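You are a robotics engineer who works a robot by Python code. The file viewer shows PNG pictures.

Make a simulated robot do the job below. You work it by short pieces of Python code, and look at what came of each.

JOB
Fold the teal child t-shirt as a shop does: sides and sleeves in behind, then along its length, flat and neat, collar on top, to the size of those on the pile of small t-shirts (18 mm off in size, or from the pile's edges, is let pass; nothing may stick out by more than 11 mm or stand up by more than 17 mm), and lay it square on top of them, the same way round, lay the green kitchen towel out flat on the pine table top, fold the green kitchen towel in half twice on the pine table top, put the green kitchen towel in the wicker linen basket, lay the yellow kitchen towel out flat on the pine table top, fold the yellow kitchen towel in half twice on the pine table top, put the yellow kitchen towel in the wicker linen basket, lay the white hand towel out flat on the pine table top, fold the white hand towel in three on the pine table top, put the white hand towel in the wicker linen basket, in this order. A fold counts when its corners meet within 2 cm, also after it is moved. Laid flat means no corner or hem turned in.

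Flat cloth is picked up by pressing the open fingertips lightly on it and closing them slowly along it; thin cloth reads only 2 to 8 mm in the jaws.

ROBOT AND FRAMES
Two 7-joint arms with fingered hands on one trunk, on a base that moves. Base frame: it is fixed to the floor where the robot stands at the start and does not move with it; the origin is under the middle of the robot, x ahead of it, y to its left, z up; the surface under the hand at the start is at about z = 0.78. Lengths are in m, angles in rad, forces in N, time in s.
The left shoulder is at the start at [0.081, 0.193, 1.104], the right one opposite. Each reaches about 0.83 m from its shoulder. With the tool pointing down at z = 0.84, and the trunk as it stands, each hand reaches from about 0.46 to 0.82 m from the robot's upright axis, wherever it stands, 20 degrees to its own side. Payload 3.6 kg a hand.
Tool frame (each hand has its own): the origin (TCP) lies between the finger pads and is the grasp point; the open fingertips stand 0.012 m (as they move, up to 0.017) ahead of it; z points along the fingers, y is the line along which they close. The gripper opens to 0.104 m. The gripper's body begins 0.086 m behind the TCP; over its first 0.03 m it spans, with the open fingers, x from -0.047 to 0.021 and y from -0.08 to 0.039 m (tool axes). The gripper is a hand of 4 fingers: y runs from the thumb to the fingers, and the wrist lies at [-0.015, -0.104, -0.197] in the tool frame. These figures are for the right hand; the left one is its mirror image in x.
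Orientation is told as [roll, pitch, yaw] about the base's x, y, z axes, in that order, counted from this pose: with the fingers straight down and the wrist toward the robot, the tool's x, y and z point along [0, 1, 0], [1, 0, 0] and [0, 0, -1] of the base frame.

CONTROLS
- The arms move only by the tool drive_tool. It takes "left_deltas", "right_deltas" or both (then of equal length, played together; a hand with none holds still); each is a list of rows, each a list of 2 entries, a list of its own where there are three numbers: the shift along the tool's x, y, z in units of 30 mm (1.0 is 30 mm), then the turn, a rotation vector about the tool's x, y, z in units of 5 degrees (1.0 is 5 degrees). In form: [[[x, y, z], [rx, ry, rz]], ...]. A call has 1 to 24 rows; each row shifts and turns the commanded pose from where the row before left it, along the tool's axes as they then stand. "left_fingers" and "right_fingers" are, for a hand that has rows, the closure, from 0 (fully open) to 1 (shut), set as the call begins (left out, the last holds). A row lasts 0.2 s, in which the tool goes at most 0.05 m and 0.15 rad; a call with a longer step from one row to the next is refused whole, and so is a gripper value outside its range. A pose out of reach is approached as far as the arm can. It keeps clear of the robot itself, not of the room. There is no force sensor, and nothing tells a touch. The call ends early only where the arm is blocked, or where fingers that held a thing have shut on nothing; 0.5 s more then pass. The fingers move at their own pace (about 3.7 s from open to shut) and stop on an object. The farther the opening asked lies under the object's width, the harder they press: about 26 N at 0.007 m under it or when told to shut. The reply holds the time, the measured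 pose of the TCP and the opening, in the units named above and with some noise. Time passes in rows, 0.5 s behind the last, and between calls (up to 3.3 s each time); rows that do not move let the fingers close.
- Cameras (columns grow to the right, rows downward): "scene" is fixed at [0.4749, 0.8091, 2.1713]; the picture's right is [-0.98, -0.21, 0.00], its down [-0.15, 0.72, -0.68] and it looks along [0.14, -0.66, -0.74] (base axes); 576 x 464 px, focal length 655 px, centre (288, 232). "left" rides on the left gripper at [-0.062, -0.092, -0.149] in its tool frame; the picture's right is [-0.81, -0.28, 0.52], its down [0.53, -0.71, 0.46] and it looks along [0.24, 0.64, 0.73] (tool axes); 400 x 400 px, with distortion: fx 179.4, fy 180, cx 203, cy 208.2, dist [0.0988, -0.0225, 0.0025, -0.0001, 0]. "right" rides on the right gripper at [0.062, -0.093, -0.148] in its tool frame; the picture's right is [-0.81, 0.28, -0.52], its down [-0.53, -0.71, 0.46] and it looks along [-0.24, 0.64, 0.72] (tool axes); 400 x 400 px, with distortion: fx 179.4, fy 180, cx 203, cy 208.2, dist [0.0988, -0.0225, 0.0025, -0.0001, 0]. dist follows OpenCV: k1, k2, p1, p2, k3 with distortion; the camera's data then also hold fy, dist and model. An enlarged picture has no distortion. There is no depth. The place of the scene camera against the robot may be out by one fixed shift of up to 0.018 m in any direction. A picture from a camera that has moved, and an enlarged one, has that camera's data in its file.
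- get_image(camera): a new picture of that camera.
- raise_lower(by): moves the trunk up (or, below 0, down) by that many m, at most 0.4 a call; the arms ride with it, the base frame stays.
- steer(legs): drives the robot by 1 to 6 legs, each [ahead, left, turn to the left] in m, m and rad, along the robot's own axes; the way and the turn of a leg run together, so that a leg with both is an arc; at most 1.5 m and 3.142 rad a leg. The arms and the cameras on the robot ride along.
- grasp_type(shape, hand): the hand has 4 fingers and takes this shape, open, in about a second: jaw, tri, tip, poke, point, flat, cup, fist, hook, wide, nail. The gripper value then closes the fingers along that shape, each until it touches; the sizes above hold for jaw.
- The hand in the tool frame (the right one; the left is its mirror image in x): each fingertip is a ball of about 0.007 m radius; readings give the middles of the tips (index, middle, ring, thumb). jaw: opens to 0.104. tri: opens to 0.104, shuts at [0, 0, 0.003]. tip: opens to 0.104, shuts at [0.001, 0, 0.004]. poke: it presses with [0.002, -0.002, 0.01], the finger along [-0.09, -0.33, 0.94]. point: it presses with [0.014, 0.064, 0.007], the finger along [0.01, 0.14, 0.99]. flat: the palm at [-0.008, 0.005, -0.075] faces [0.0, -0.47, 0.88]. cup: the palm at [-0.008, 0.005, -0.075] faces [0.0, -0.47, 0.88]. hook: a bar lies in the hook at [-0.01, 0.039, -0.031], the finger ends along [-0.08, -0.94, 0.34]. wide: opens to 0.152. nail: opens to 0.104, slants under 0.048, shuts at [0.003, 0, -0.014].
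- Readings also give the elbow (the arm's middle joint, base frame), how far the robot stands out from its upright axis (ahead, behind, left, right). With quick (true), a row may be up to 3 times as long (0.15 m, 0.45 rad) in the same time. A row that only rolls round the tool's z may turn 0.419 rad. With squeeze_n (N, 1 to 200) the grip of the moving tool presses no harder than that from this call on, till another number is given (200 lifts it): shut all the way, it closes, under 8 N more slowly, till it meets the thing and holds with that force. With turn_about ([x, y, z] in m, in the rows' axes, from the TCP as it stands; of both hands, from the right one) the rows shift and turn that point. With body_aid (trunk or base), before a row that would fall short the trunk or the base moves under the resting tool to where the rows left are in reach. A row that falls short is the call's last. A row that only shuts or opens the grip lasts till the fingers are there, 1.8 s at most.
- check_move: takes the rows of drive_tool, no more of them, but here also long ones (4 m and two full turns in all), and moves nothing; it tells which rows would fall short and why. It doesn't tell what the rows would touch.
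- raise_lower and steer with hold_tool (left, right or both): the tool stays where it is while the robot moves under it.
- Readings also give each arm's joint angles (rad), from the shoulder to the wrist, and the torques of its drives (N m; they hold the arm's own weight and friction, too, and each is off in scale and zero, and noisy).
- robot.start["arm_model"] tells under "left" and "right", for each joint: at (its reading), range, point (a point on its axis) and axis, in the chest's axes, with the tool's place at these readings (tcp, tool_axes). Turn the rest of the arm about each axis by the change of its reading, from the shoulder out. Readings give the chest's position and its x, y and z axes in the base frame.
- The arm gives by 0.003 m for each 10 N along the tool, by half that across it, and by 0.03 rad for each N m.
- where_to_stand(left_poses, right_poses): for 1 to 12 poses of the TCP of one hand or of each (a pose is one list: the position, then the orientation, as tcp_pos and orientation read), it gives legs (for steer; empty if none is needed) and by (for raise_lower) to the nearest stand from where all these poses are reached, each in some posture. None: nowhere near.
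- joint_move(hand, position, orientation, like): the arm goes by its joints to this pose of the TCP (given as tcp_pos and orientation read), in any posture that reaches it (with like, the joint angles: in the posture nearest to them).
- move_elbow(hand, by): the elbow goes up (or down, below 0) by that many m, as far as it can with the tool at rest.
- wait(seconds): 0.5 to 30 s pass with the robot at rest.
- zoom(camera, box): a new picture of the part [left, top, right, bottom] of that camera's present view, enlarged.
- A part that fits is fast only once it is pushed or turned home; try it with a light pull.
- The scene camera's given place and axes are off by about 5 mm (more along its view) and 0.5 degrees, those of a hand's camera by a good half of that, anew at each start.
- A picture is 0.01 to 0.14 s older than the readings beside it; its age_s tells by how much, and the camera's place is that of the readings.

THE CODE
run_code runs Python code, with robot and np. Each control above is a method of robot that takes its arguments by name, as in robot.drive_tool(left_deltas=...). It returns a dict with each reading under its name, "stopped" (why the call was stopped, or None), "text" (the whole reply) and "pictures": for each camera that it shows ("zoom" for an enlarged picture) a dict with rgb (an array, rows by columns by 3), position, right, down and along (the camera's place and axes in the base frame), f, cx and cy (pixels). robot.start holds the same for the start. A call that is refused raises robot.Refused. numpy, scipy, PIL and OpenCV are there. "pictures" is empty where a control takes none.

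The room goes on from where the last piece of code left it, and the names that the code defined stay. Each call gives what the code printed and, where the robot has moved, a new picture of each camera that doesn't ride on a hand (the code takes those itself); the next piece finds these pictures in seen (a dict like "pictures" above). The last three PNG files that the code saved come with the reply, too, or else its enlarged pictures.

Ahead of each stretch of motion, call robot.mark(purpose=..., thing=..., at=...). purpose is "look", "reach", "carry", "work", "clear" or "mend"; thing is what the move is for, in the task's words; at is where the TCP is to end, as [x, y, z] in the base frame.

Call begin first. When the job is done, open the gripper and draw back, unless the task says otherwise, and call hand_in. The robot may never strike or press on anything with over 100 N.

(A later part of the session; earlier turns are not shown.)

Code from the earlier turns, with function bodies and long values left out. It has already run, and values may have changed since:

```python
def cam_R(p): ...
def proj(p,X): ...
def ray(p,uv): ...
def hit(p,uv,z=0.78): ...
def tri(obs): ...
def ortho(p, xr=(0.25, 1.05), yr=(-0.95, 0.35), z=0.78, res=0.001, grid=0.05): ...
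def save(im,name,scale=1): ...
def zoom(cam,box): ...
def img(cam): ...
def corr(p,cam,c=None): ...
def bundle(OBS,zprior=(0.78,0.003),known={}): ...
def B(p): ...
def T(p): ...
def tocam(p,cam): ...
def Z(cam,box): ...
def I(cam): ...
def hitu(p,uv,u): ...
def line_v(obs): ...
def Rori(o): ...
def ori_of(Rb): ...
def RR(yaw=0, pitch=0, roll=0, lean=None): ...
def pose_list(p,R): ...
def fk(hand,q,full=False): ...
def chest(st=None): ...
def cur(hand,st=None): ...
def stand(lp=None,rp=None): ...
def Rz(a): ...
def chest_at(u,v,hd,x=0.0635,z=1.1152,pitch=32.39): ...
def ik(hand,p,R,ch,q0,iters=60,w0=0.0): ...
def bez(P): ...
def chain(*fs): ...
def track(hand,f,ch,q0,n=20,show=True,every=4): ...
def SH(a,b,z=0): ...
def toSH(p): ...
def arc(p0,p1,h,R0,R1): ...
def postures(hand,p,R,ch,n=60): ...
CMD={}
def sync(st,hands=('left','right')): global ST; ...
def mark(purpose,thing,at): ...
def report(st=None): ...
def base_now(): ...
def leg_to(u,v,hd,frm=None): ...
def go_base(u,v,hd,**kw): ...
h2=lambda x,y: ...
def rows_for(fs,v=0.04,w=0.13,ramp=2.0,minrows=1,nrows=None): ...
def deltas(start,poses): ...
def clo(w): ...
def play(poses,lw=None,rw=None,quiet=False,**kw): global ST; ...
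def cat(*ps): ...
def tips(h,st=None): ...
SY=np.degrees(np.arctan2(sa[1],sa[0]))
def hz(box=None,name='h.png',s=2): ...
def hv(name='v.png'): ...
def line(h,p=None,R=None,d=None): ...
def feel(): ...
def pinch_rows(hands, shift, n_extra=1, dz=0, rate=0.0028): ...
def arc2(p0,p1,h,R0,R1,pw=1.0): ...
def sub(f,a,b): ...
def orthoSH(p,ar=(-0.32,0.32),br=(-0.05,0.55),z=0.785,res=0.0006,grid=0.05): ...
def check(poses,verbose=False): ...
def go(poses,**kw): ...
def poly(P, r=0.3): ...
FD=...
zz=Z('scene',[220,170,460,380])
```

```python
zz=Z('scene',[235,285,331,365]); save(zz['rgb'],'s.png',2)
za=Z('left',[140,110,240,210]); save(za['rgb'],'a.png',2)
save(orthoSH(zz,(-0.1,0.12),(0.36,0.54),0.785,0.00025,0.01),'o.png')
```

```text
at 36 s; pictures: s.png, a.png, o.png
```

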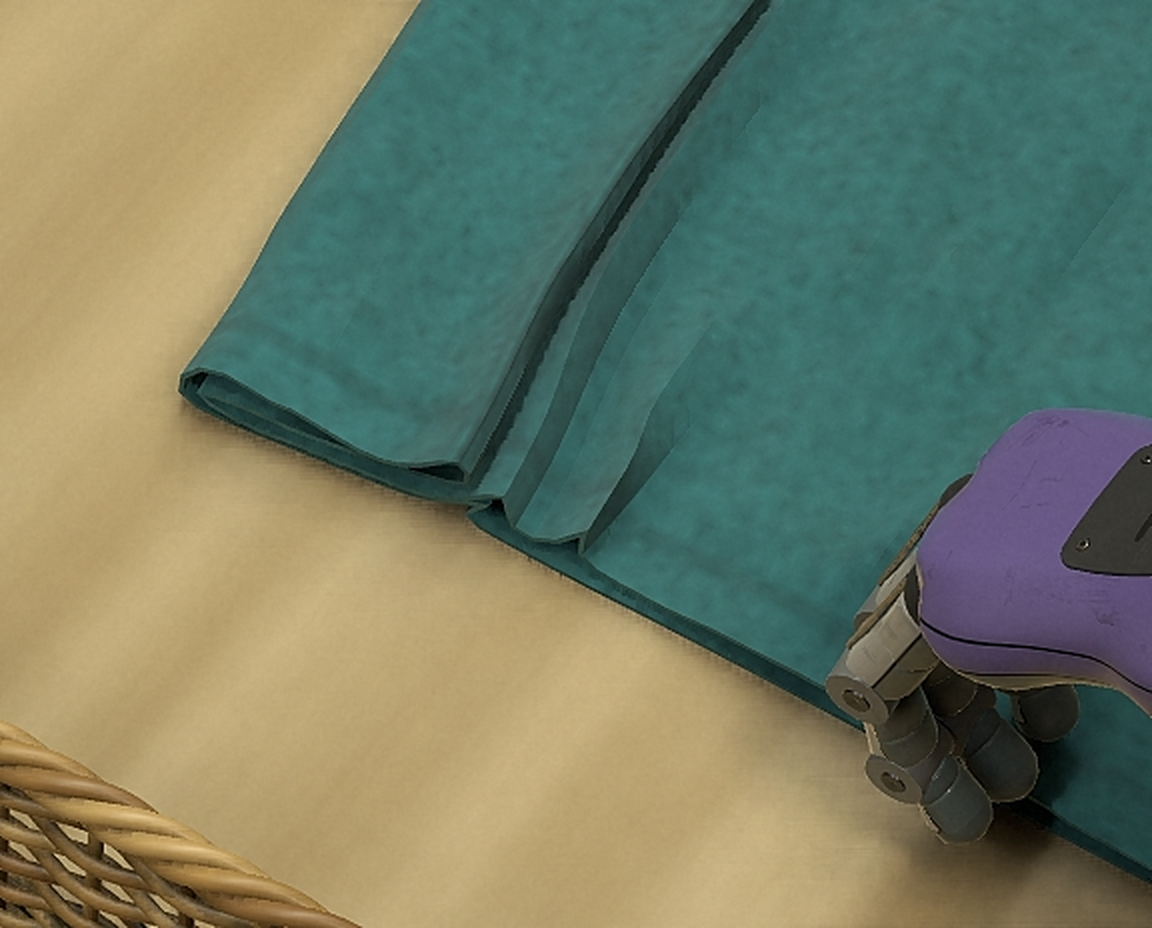

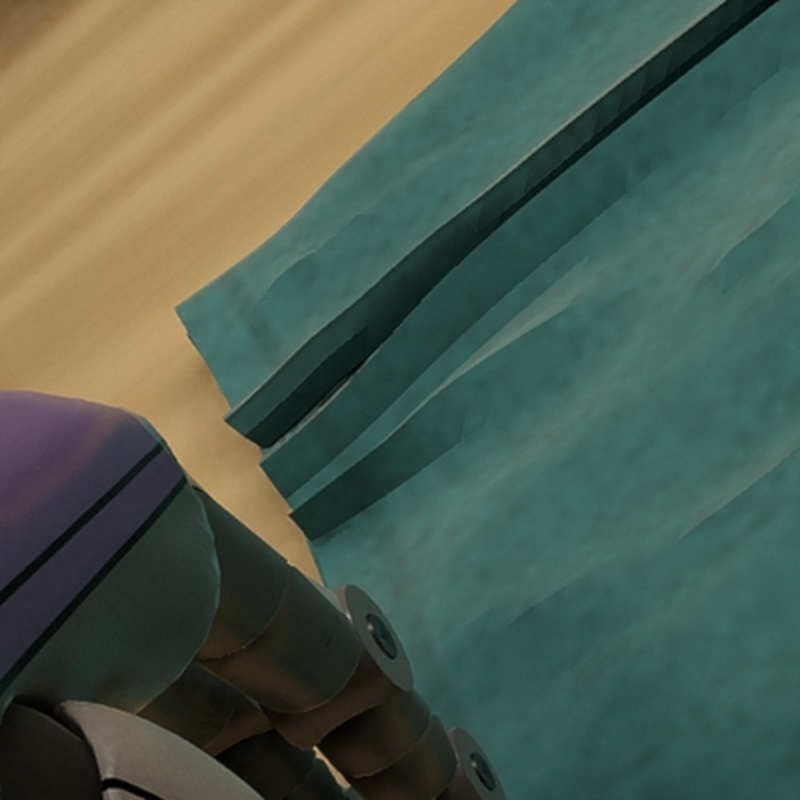

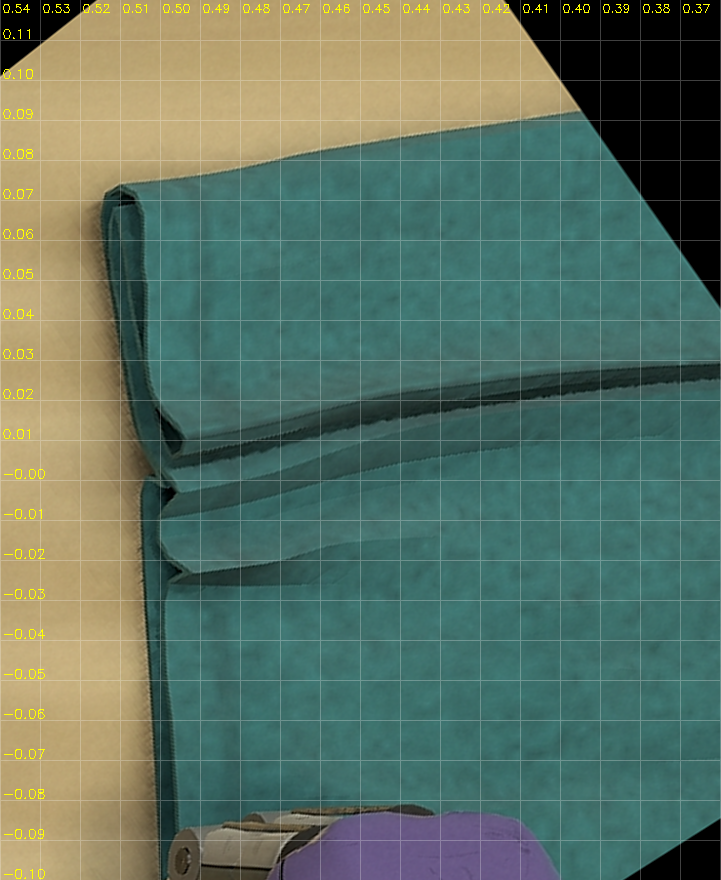

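```python
mark('mend','teal child t-shirt',SH(0.062,0.484,0.795))
P_=rows_for(dict(left=bez([CMD['left'],(CMD['left'][0]+[0.01,0,0.045],RR(SY)),(SH(0.038,0.484,0.86),RR(SY)),(SH(0.038,0.484,0.7955),RR(SY))])),v=0.035)
st=go(P_); feel()
st=go(rows_for(dict(left=line('left',SH(0.061,0.484,0.7950))),v=0.006,ramp=1)); feel()
zz=Z('scene',[225,270,340,365]); save(zz['rgb'],'s.png',2)
a=I('left'); save(a['rgb'],'a.png',2)
save(orthoSH(zz,(-0.2,0.14),(0.3,0.54),0.785,0.0004,0.02),'o.png')
```

```text
l [0.7344 0.1348 0.7968] d [-0.2 -0.4  1.3] ang 0.4 w 0.0316 q [ 1.78  0.56 -1.32  1.21  0.87 -1.    0.72] el [0.38 0.3  1.02]
r [ 0.4623 -0.2065  0.803 ] d [-0.3 -0.1 -0.1] ang 0.0 w 0.0316 q [ 1.44  1.12 -1.25  2.42  0.55 -1.32  1.21] el [ 0.25 -0.5   1.01]
base [ 0.037 -0.037] 0.1 chest [ 0.098 -0.039  1.115] t 37.8
l tips [[-5.5, 22.3, 3.8], [10.7, 22.2, 4.0], [26.8, 22.9, 0.0], [0.2, -23.1, 2.7]] tq [16.3, 2.12, 4.82, 1.84, -0.11, 0.35, 0.09] tipz [0.7861 0.7858 0.7897 0.7871]
r tips [[6.0, 22.0, 3.2], [-11.2, 21.6, 3.4], [-27.7, 22.3, 0.0], [0.0, -22.9, 3.1]] tq [7.08, 4.41, 4.46, 3.59, -0.53, 0.3, 0.11] tipz [0.7929 0.7926 0.796  0.7929]
l [0.7565 0.1345 0.7963] d [-1.  -0.   1.3] ang 0.4 w 0.0289 q [ 1.82  0.49 -1.34  1.05  0.92 -0.95  0.64] el [0.39 0.28 1.02]
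r [ 0.4621 -0.2065  0.8029] d [-0.5 -0.1 -0.2] ang 0.0 w 0.0316 q [ 1.44  1.12 -1.25  2.42  0.55 -1.32  1.21] el [ 0.25 -0.5   1.01]
base [ 0.037 -0.037] 0.1 chest [ 0.098 -0.039  1.116] t 39.3
l tips [[-6.0, 21.0, 3.5], [10.7, 22.2, 4.0], [26.8, 22.9, 0.0], [1.0, -23.1, 3.1]] tq [16.55, 1.28, 4.12, 1.58, -0.09, 0.48, 0.13] tipz [0.7859 0.7853 0.7893 0.7862]
r tips [[6.0, 22.0, 3.2], [-11.2, 21.6, 3.4], [-27.7, 22.3, 0.0], [0.0, -22.9, 3.1]] tq [7.52, 4.03, 4.39, 3.82, -0.5, 0.27, 0.11] tipz [0.7928 0.7925 0.7959 0.7928]
at 39 s; pictures: scene, s.png, a.png, o.png
```

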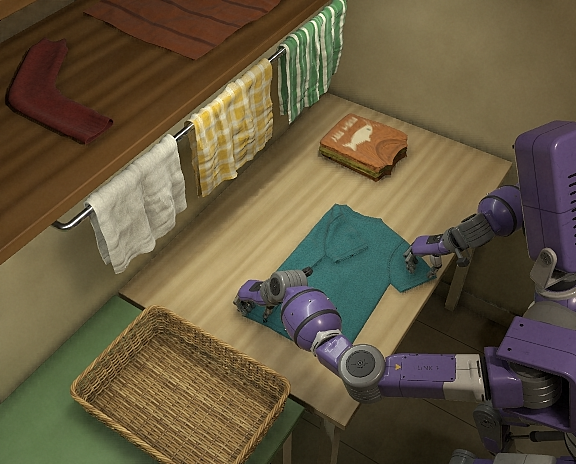

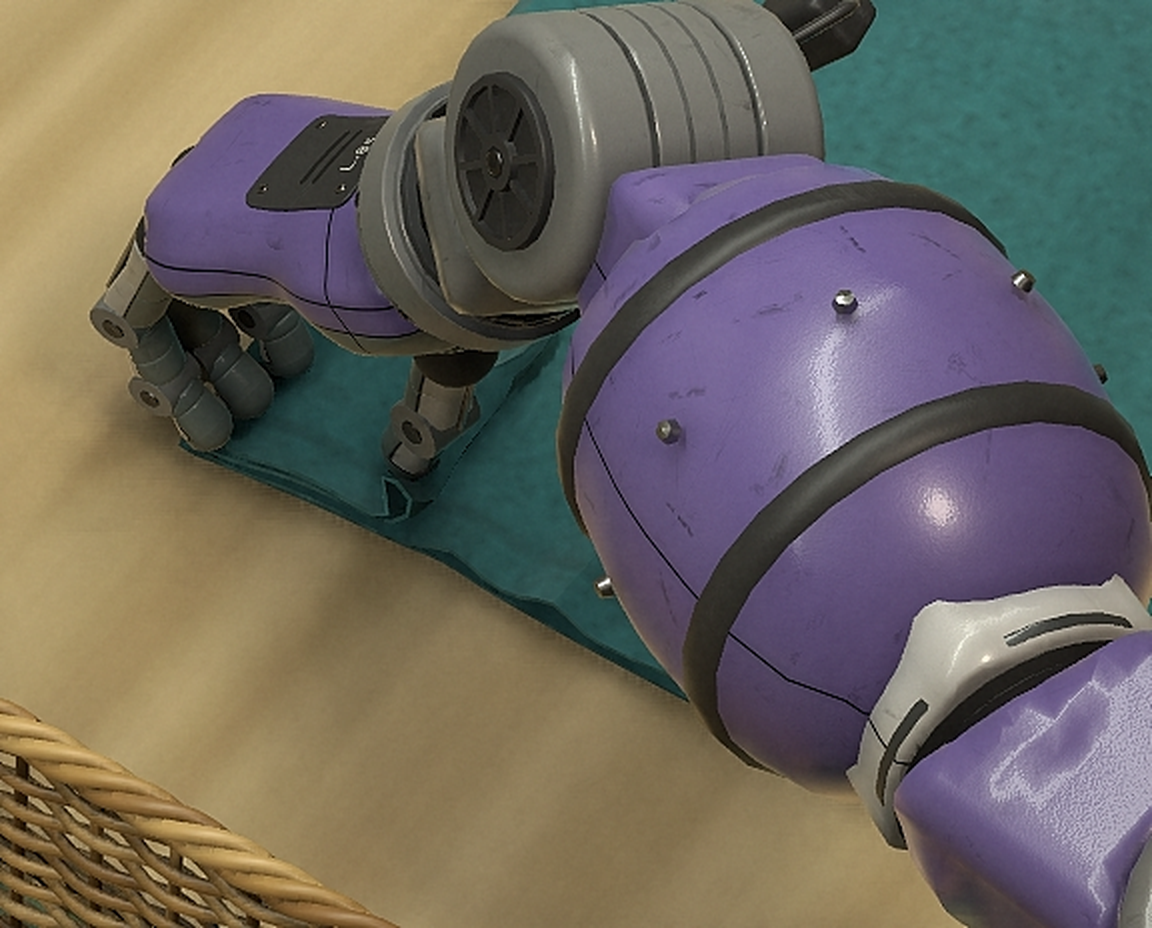

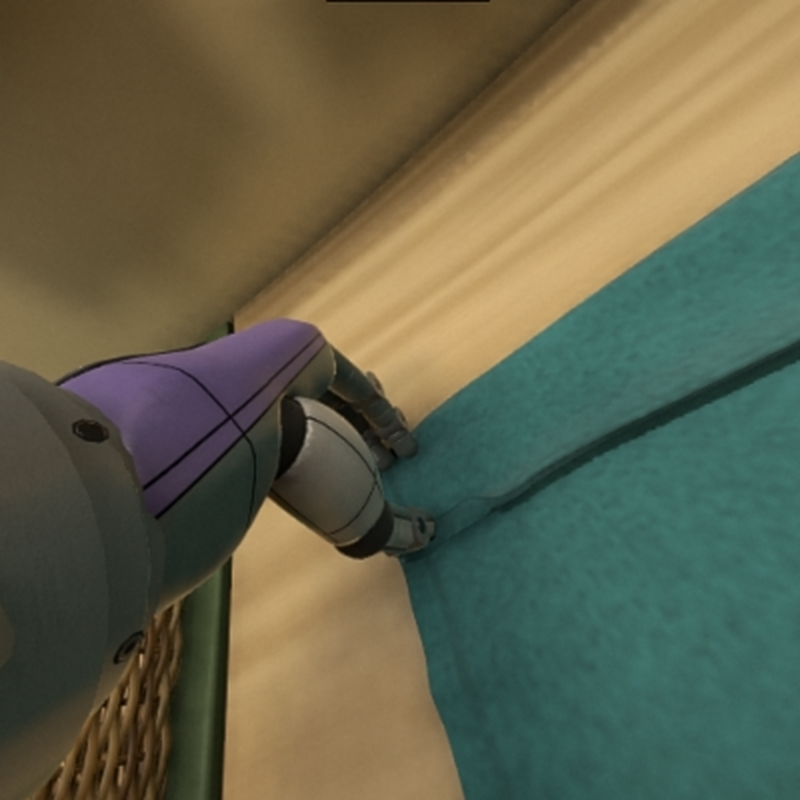

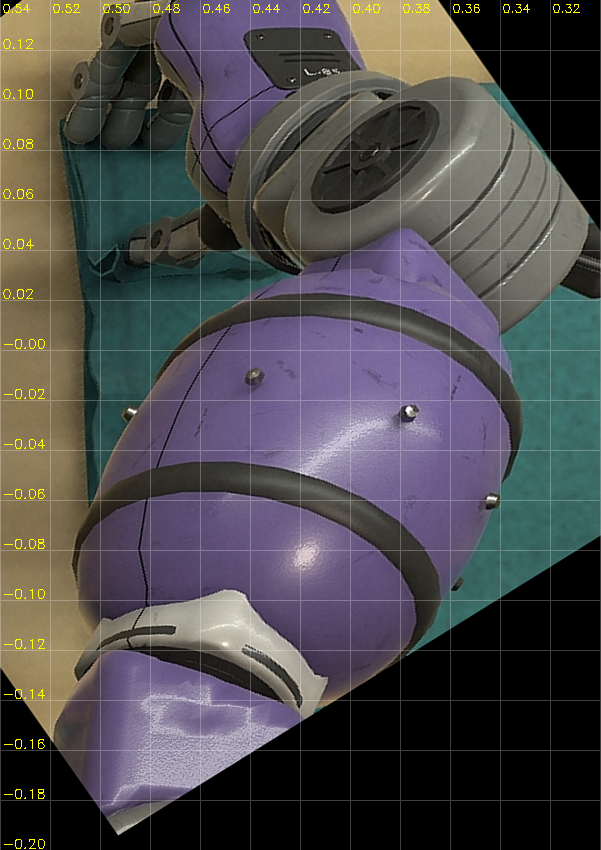

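```python
GL=SH(-0.170,0.475,0.806); GR=SH(-0.231,0.1245,0.803)
mark('reach','teal child t-shirt',GR)
P_=rows_for(dict(left=bez([CMD['left'],(CMD['left'][0]+[0,0,0.06],RR(SY)),(GL+[0,0,0.05],RR(SY)),(GL,RR(SY))]),right=bez([CMD['right'],(GR,RR(SY+12))])),v=0.04)
# open only once the left tips are off the cloth
st=go({h:P_[h][:2] for h in P_},quiet=True) if False else None
st=go(P_,rw=0.04,lw=0.038); feel()
a,b=hz([130,160,290,320])
zz=Z('scene',[220,170,460,380]); save(zz['rgb'],'s.png',2)
save(orthoSH(zz,(-0.3,0.15),(-0.05,0.55),0.786,0.0005,0.02),'o.png')
```

```text
l [0.5272 0.1334 0.8065] d [0.8 0.2 0.5] ang 0.1 w 0.0367 q [ 1.67  1.02 -1.39  2.2   0.64 -1.28  1.23] el [0.28 0.41 1.02]
r [ 0.4539 -0.2153  0.8028] d [ 0.2 -0.2 -0.2] ang 0.3 w 0.0406 q [ 1.43  1.19 -1.25  2.44  0.57 -1.24  1.15] el [ 0.23 -0.51  1.02]
base [ 0.037 -0.037] 0.1 chest [ 0.099 -0.039  1.115] t 42.2
l tips [[-5.1, 25.8, 4.8], [11.1, 26.3, 3.9], [27.1, 27.0, 0.8], [0.1, -26.6, 3.1]] tq [11.96, 3.54, 6.02, 1.83, -0.24, 0.31, 0.06] tipz [0.7947 0.7956 0.7987 0.7964]
r tips [[5.8, 27.4, 4.4], [-11.6, 26.9, 4.2], [-27.8, 27.2, 0.6], [0.2, -28.2, 2.7]] tq [7.25, 4.64, 4.29, 3.59, -0.51, 0.31, 0.12] tipz [0.7915 0.7916 0.7951 0.793 ]
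at 42 s; pictures: scene, h.png, s.png, o.png
```

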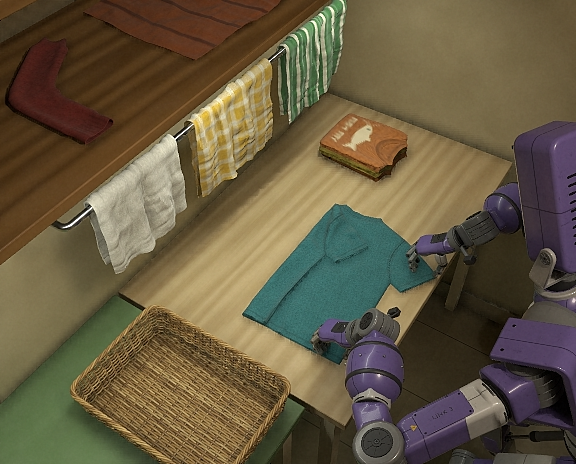

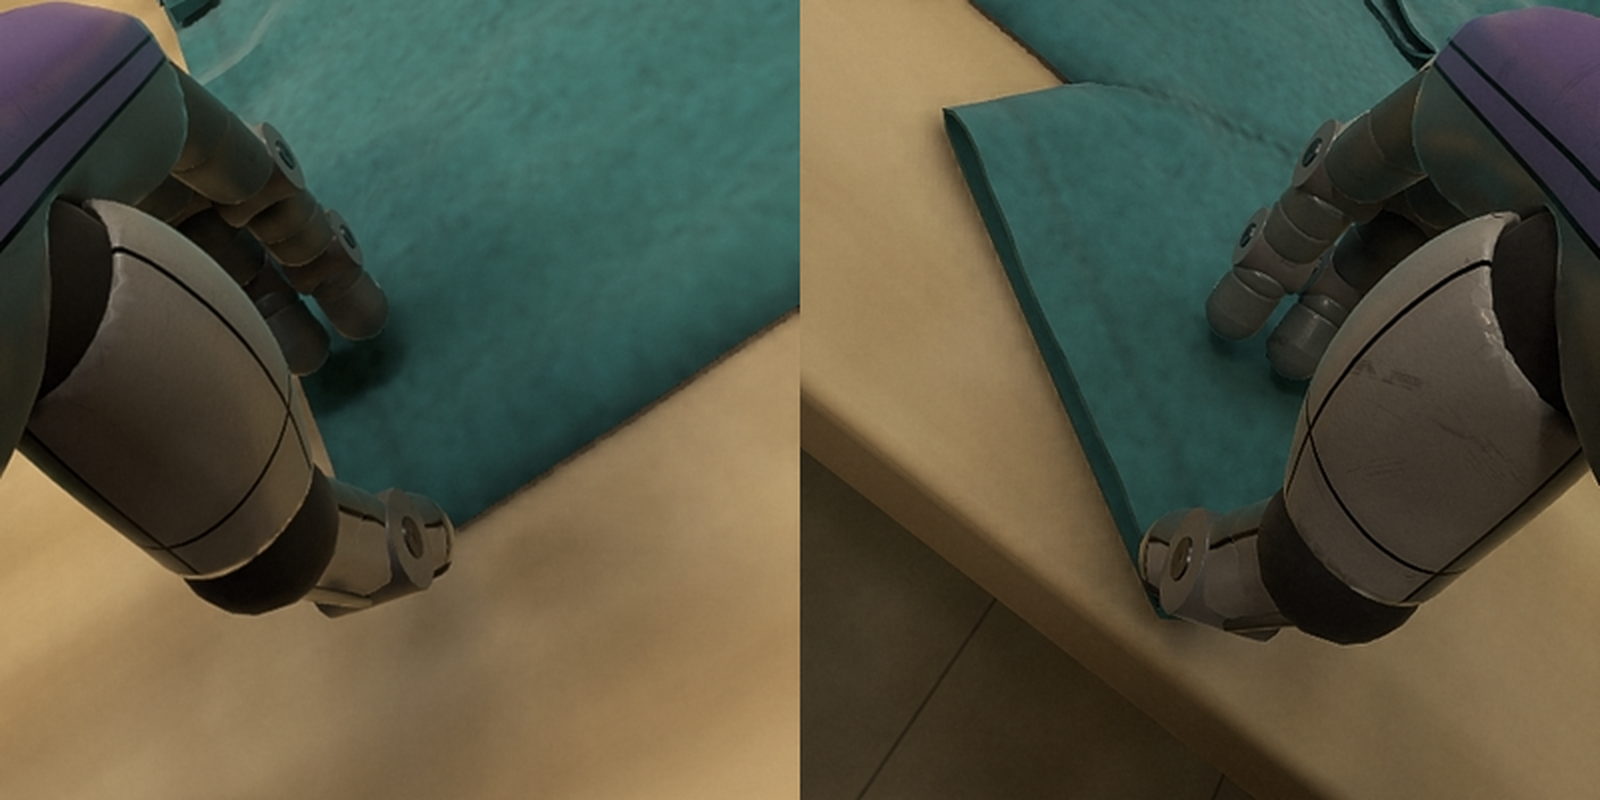

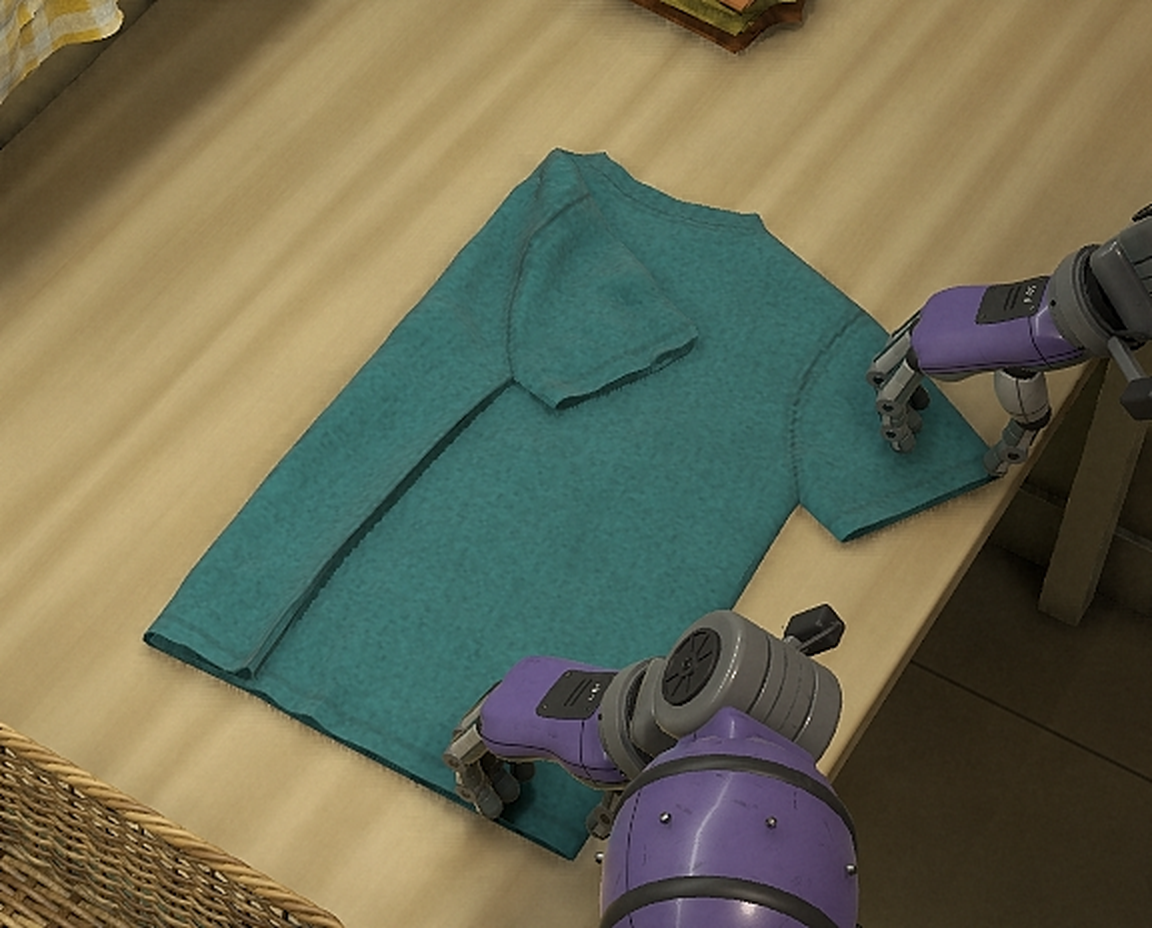

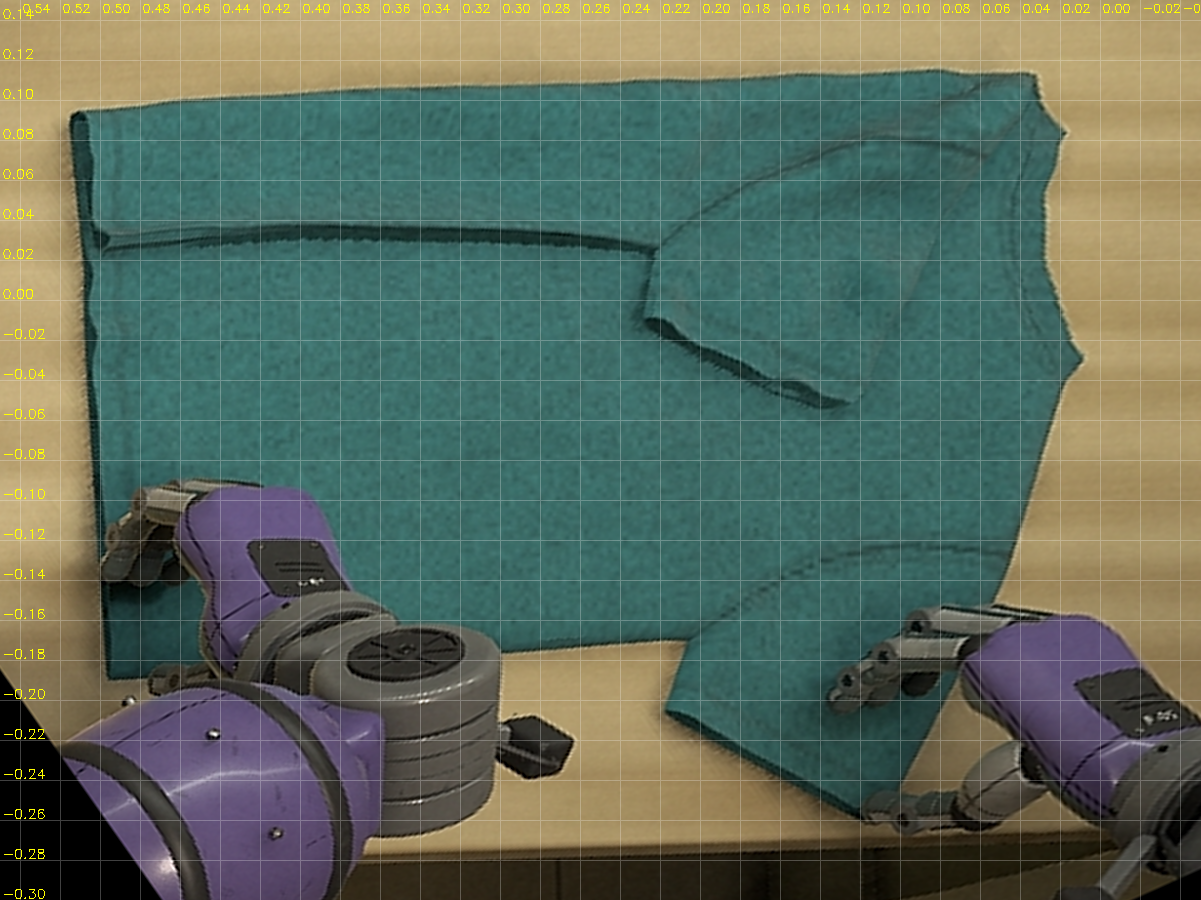

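```python
mark('reach','teal child t-shirt',SH(-0.215,0.128,0.791))
st=go(rows_for(dict(left=line('left',SH(-0.175,0.475,0.7905),RR(SY,3)),right=line('right',SH(-0.231,0.1245,0.7912),RR(SY+12,1))),v=0.008,ramp=1)); feel()
st=play(pinch_rows(['left','right'],dict(left=0.016,right=0.016),2),lw=0,rw=0); feel()
a,b=hz([130,160,290,320])
zz=Z('scene',[220,170,460,380]); save(zz['rgb'],'s.png',2)
save(orthoSH(zz,(-0.3,0.15),(-0.05,0.55),0.786,0.0005,0.02),'o.png')
```

```text
l [0.5223 0.1329 0.7933] d [ 1.  -0.4  2.8] ang 0.4 w 0.0371 q [ 1.61  1.04 -1.41  2.23  0.52 -1.25  1.28] el [0.28 0.41 1.02]
r [ 0.4542 -0.2147  0.7927] d [0.4 0.4 1.5] ang 0.2 w 0.041 q [ 1.4   1.18 -1.26  2.44  0.51 -1.22  1.16] el [ 0.23 -0.51  1.01]
base [ 0.037 -0.037] 0.1 chest [ 0.098 -0.039  1.115] t 43.5
l tips [[-5.1, 25.8, 4.8], [11.1, 26.3, 3.9], [27.1, 27.0, 0.8], [-0.2, -25.8, 3.2]] tq [9.26, 3.79, 3.76, 1.89, 0.24, -0.01, 0.0] tipz [0.7827 0.7836 0.7866 0.7819]
r tips [[5.8, 27.4, 4.4], [-11.6, 26.9, 4.2], [-27.8, 27.2, 0.6], [0.2, -28.2, 2.7]] tq [6.04, 3.97, 3.4, 3.07, -0.08, 0.03, 0.06] tipz [0.7817 0.782  0.7856 0.7825]
l [0.538  0.1326 0.7936] d [ 0.7 -0.2  3.1] ang 0.2 w 0.0 q [ 1.62  1.01 -1.4   2.17  0.53 -1.24  1.26] el [0.28 0.4  1.01]
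r [ 0.4695 -0.2118  0.7937] d [-0.   0.5  2.5] ang 0.2 w 0.0 q [ 1.42  1.14 -1.25  2.38  0.54 -1.22  1.14] el [ 0.24 -0.5   1.01]
base [ 0.037 -0.037] 0.1 chest [ 0.098 -0.039  1.115] t 45.6
l tips [[-7.2, 2.9, 3.5], [12.4, -0.2, 3.0], [26.7, 0.8, 0.5], [0.3, -10.8, 4.2]] tq [9.03, 3.64, 3.91, 1.38, -0.01, 0.0, 0.05] tipz [0.7833 0.7836 0.7861 0.7818]
r tips [[4.2, 5.2, 4.6], [-11.6, 4.6, 4.7], [-28.8, -1.8, 0.1], [-1.7, -7.5, 3.9]] tq [5.69, 4.24, 3.42, 2.62, -0.27, -0.01, 0.1] tipz [0.7822 0.7821 0.7866 0.7827]
at 46 s; pictures: scene, h.png, s.png, o.png
```

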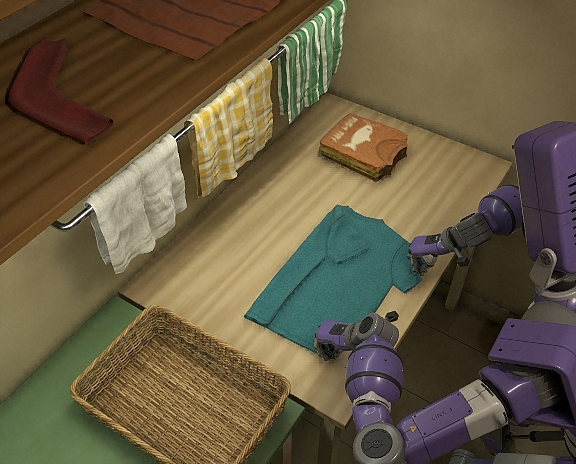

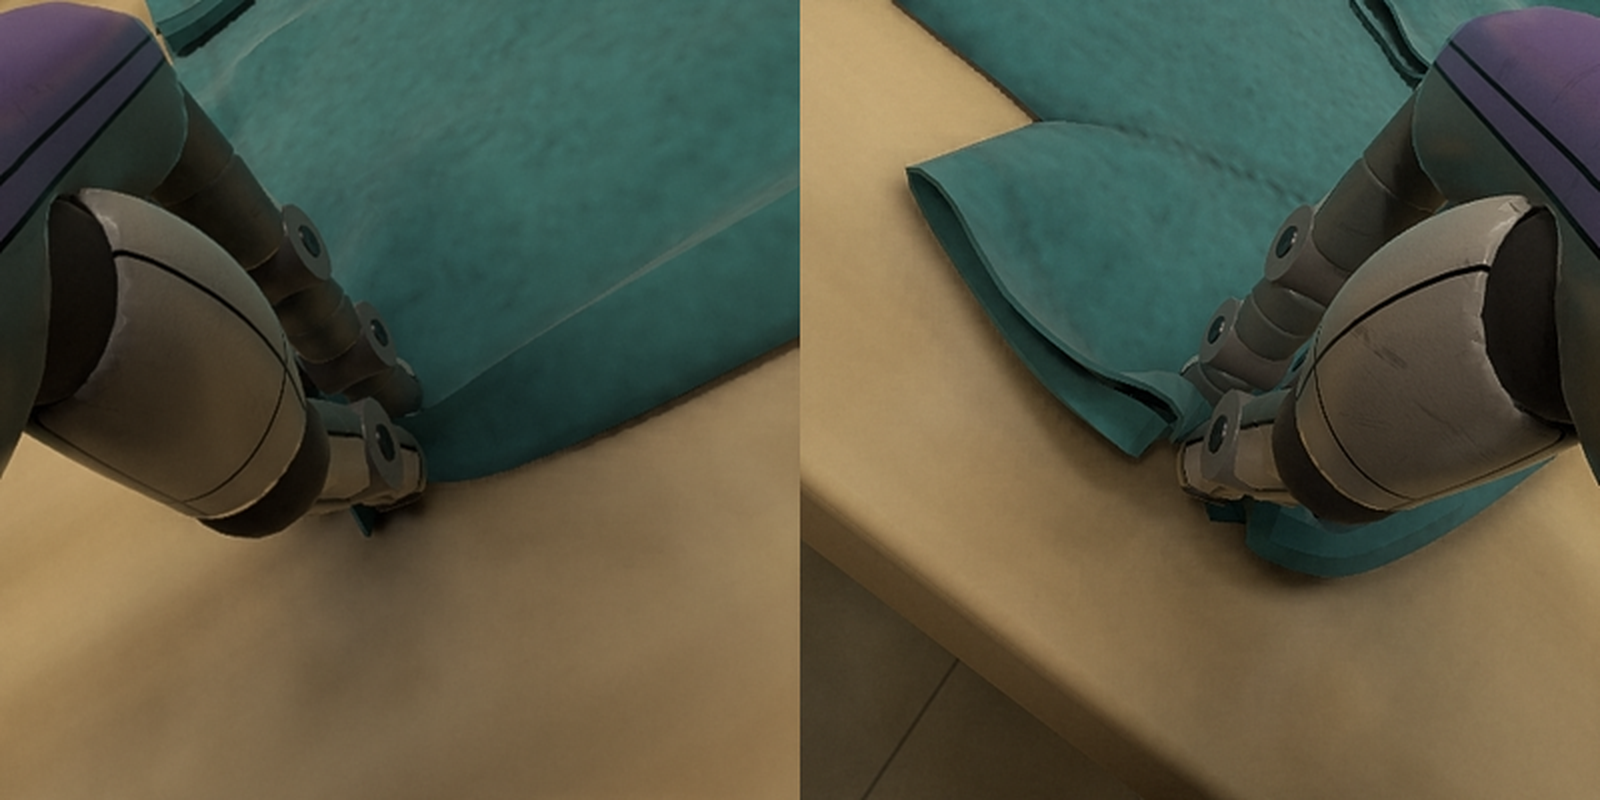

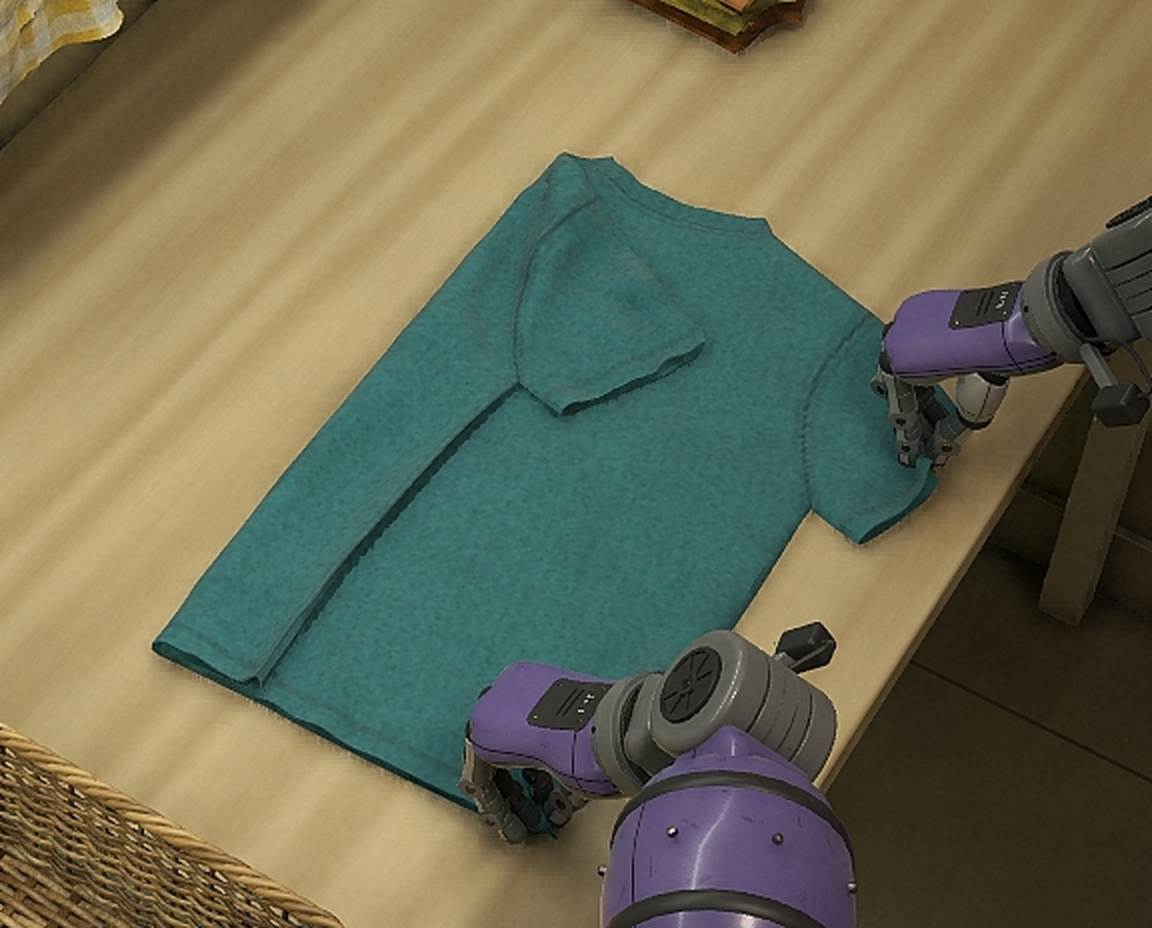

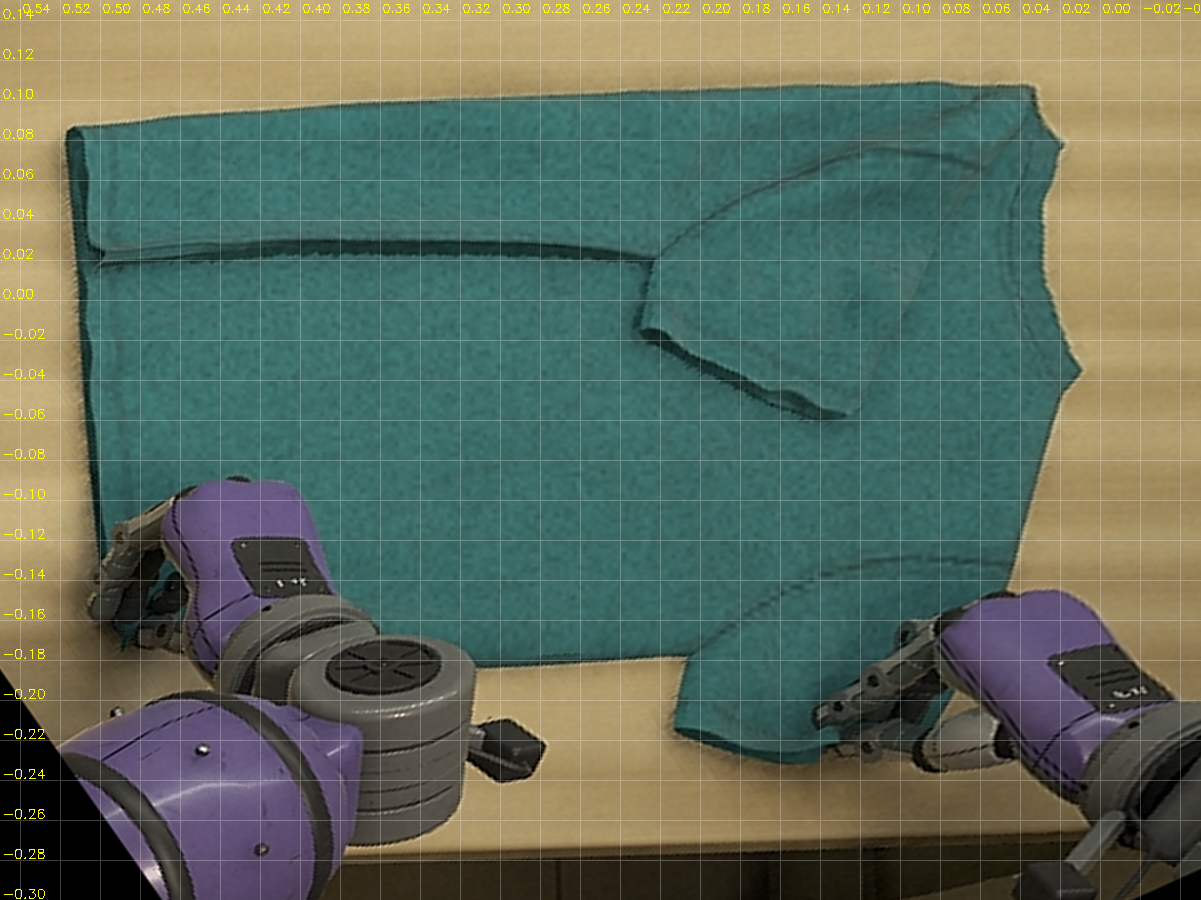

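```python
FD=dict(left=poly([CMD['left'],(SH(-0.108,0.479,0.846),RR(SY,-6)),(SH(-0.066,0.480,0.804),RR(SY,-22))],0.3),
        right=poly([CMD['right'],(SH(-0.088,0.126,0.920),RR(SY+8,-4)),(SH(0.016,0.128,0.812),RR(SY+2,-15))],0.25))
mark('work','teal child t-shirt',SH(0.016,0.128,0.812))
P_=rows_for(FD,v=0.025); print(check(P_)); n=len(P_['left']); k=int(n*0.45)
st=go({h:P_[h][:k] for h in P_})
a,b=hv()
zz=Z('scene',[220,170,460,380]); save(zz['rgb'],'s.png',2)
```

```text
True
l [0.5701 0.1343 0.8246] d [ 0.8  0.  -0.6] ang 0.3 w 0.0 q [ 1.73  0.94 -1.34  2.03  0.79 -1.28  1.1 ] el [0.31 0.39 1.03]
r [ 0.5552 -0.216   0.8765] d [ 0.5  0.4 -0.9] ang 0.4 w 0.0 q [ 1.7   0.99 -1.14  2.11  0.91 -1.37  0.93] el [ 0.3  -0.48  1.03]
base [ 0.037 -0.037] 0.1 chest [ 0.099 -0.039  1.115] t 48.4
at 48 s; pictures: scene, v.png, s.png
```

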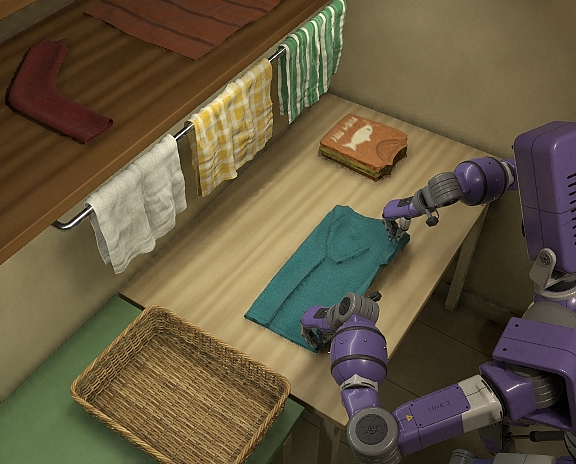

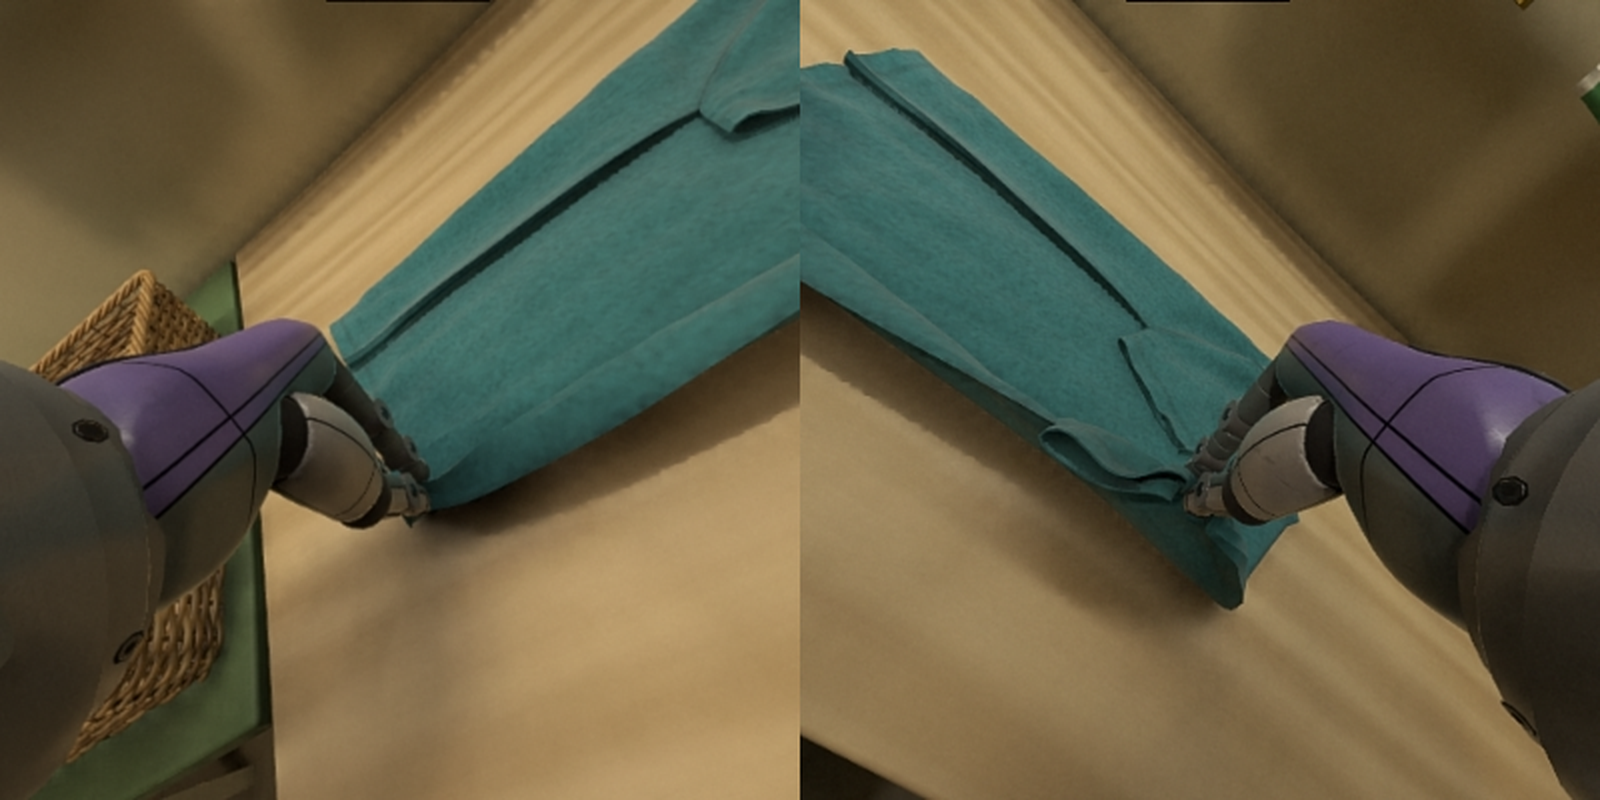

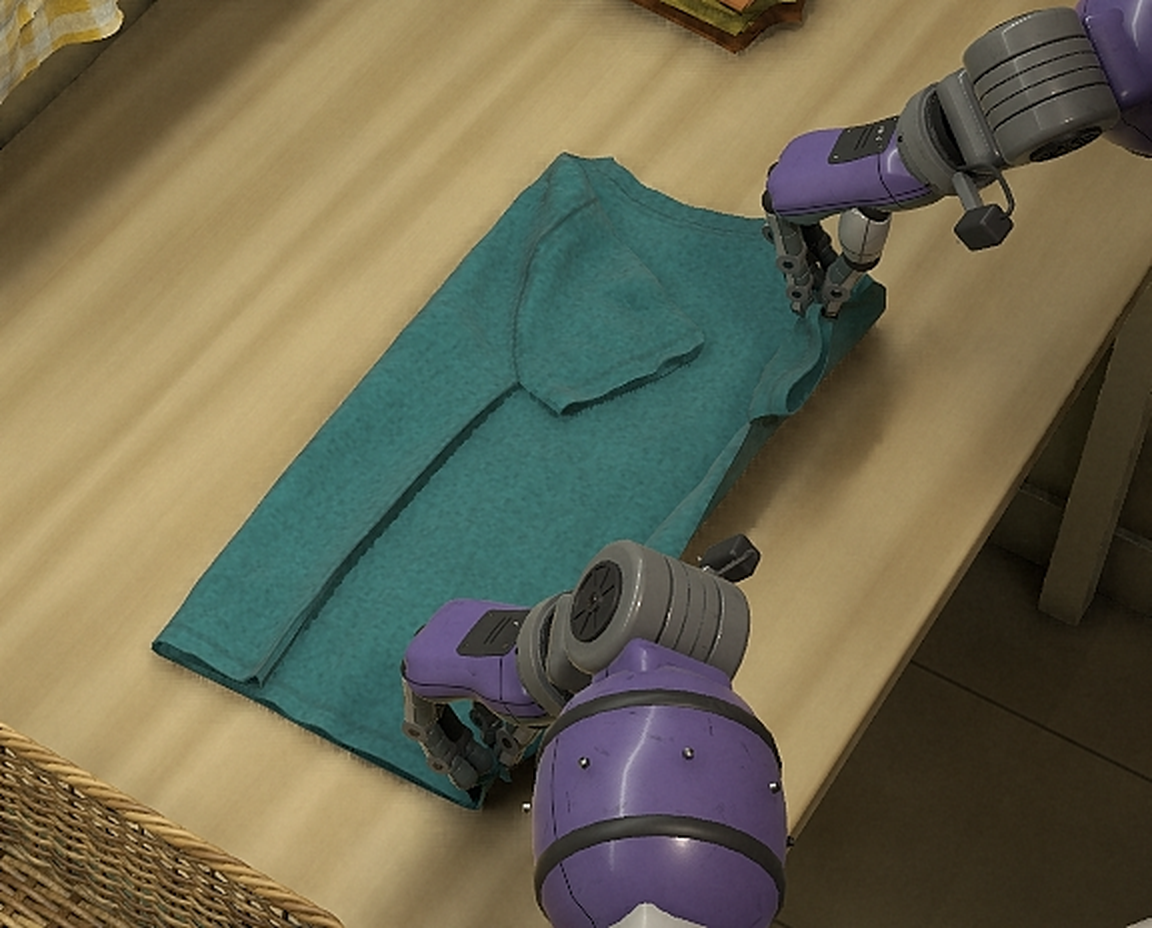

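```python
FD=dict(left=poly([CMD['left'],(SH(-0.104,0.484,0.846),RR(SY,-10)),(SH(-0.066,0.483,0.805),RR(SY,-24))],0.35),
        right=poly([CMD['right'],(SH(-0.086,0.124,0.920),RR(SY+8,-5)),(SH(0.016,0.127,0.813),RR(SY+2,-15))],0.3))
st=go(rows_for(FD,v=0.025))
a,b=hv()
zz=Z('scene',[220,170,420,370]); save(zz['rgb'],'s.png',2)
save(orthoSH(zz,(-0.2,0.15),(-0.05,0.55),0.786,0.0005,0.02),'o.png')
```

```text
l [0.6316 0.1378 0.8043] d [ 1.1  0.1 -0.7] ang 0.1 w 0.0 q [ 1.85  0.63 -1.35  1.34  1.2  -1.39  0.66] el [0.38 0.31 1.03]
r [ 0.7013 -0.221   0.8122] d [ 0.6 -0.2 -0.8] ang 0.1 w 0.0 q [ 1.81  0.51 -1.19  1.11  1.02 -1.3   0.56] el [ 0.39 -0.36  1.02]
base [ 0.037 -0.037] 0.1 chest [ 0.099 -0.039  1.115] t 51.4
at 52 s; pictures: scene, v.png, s.png, o.png
```

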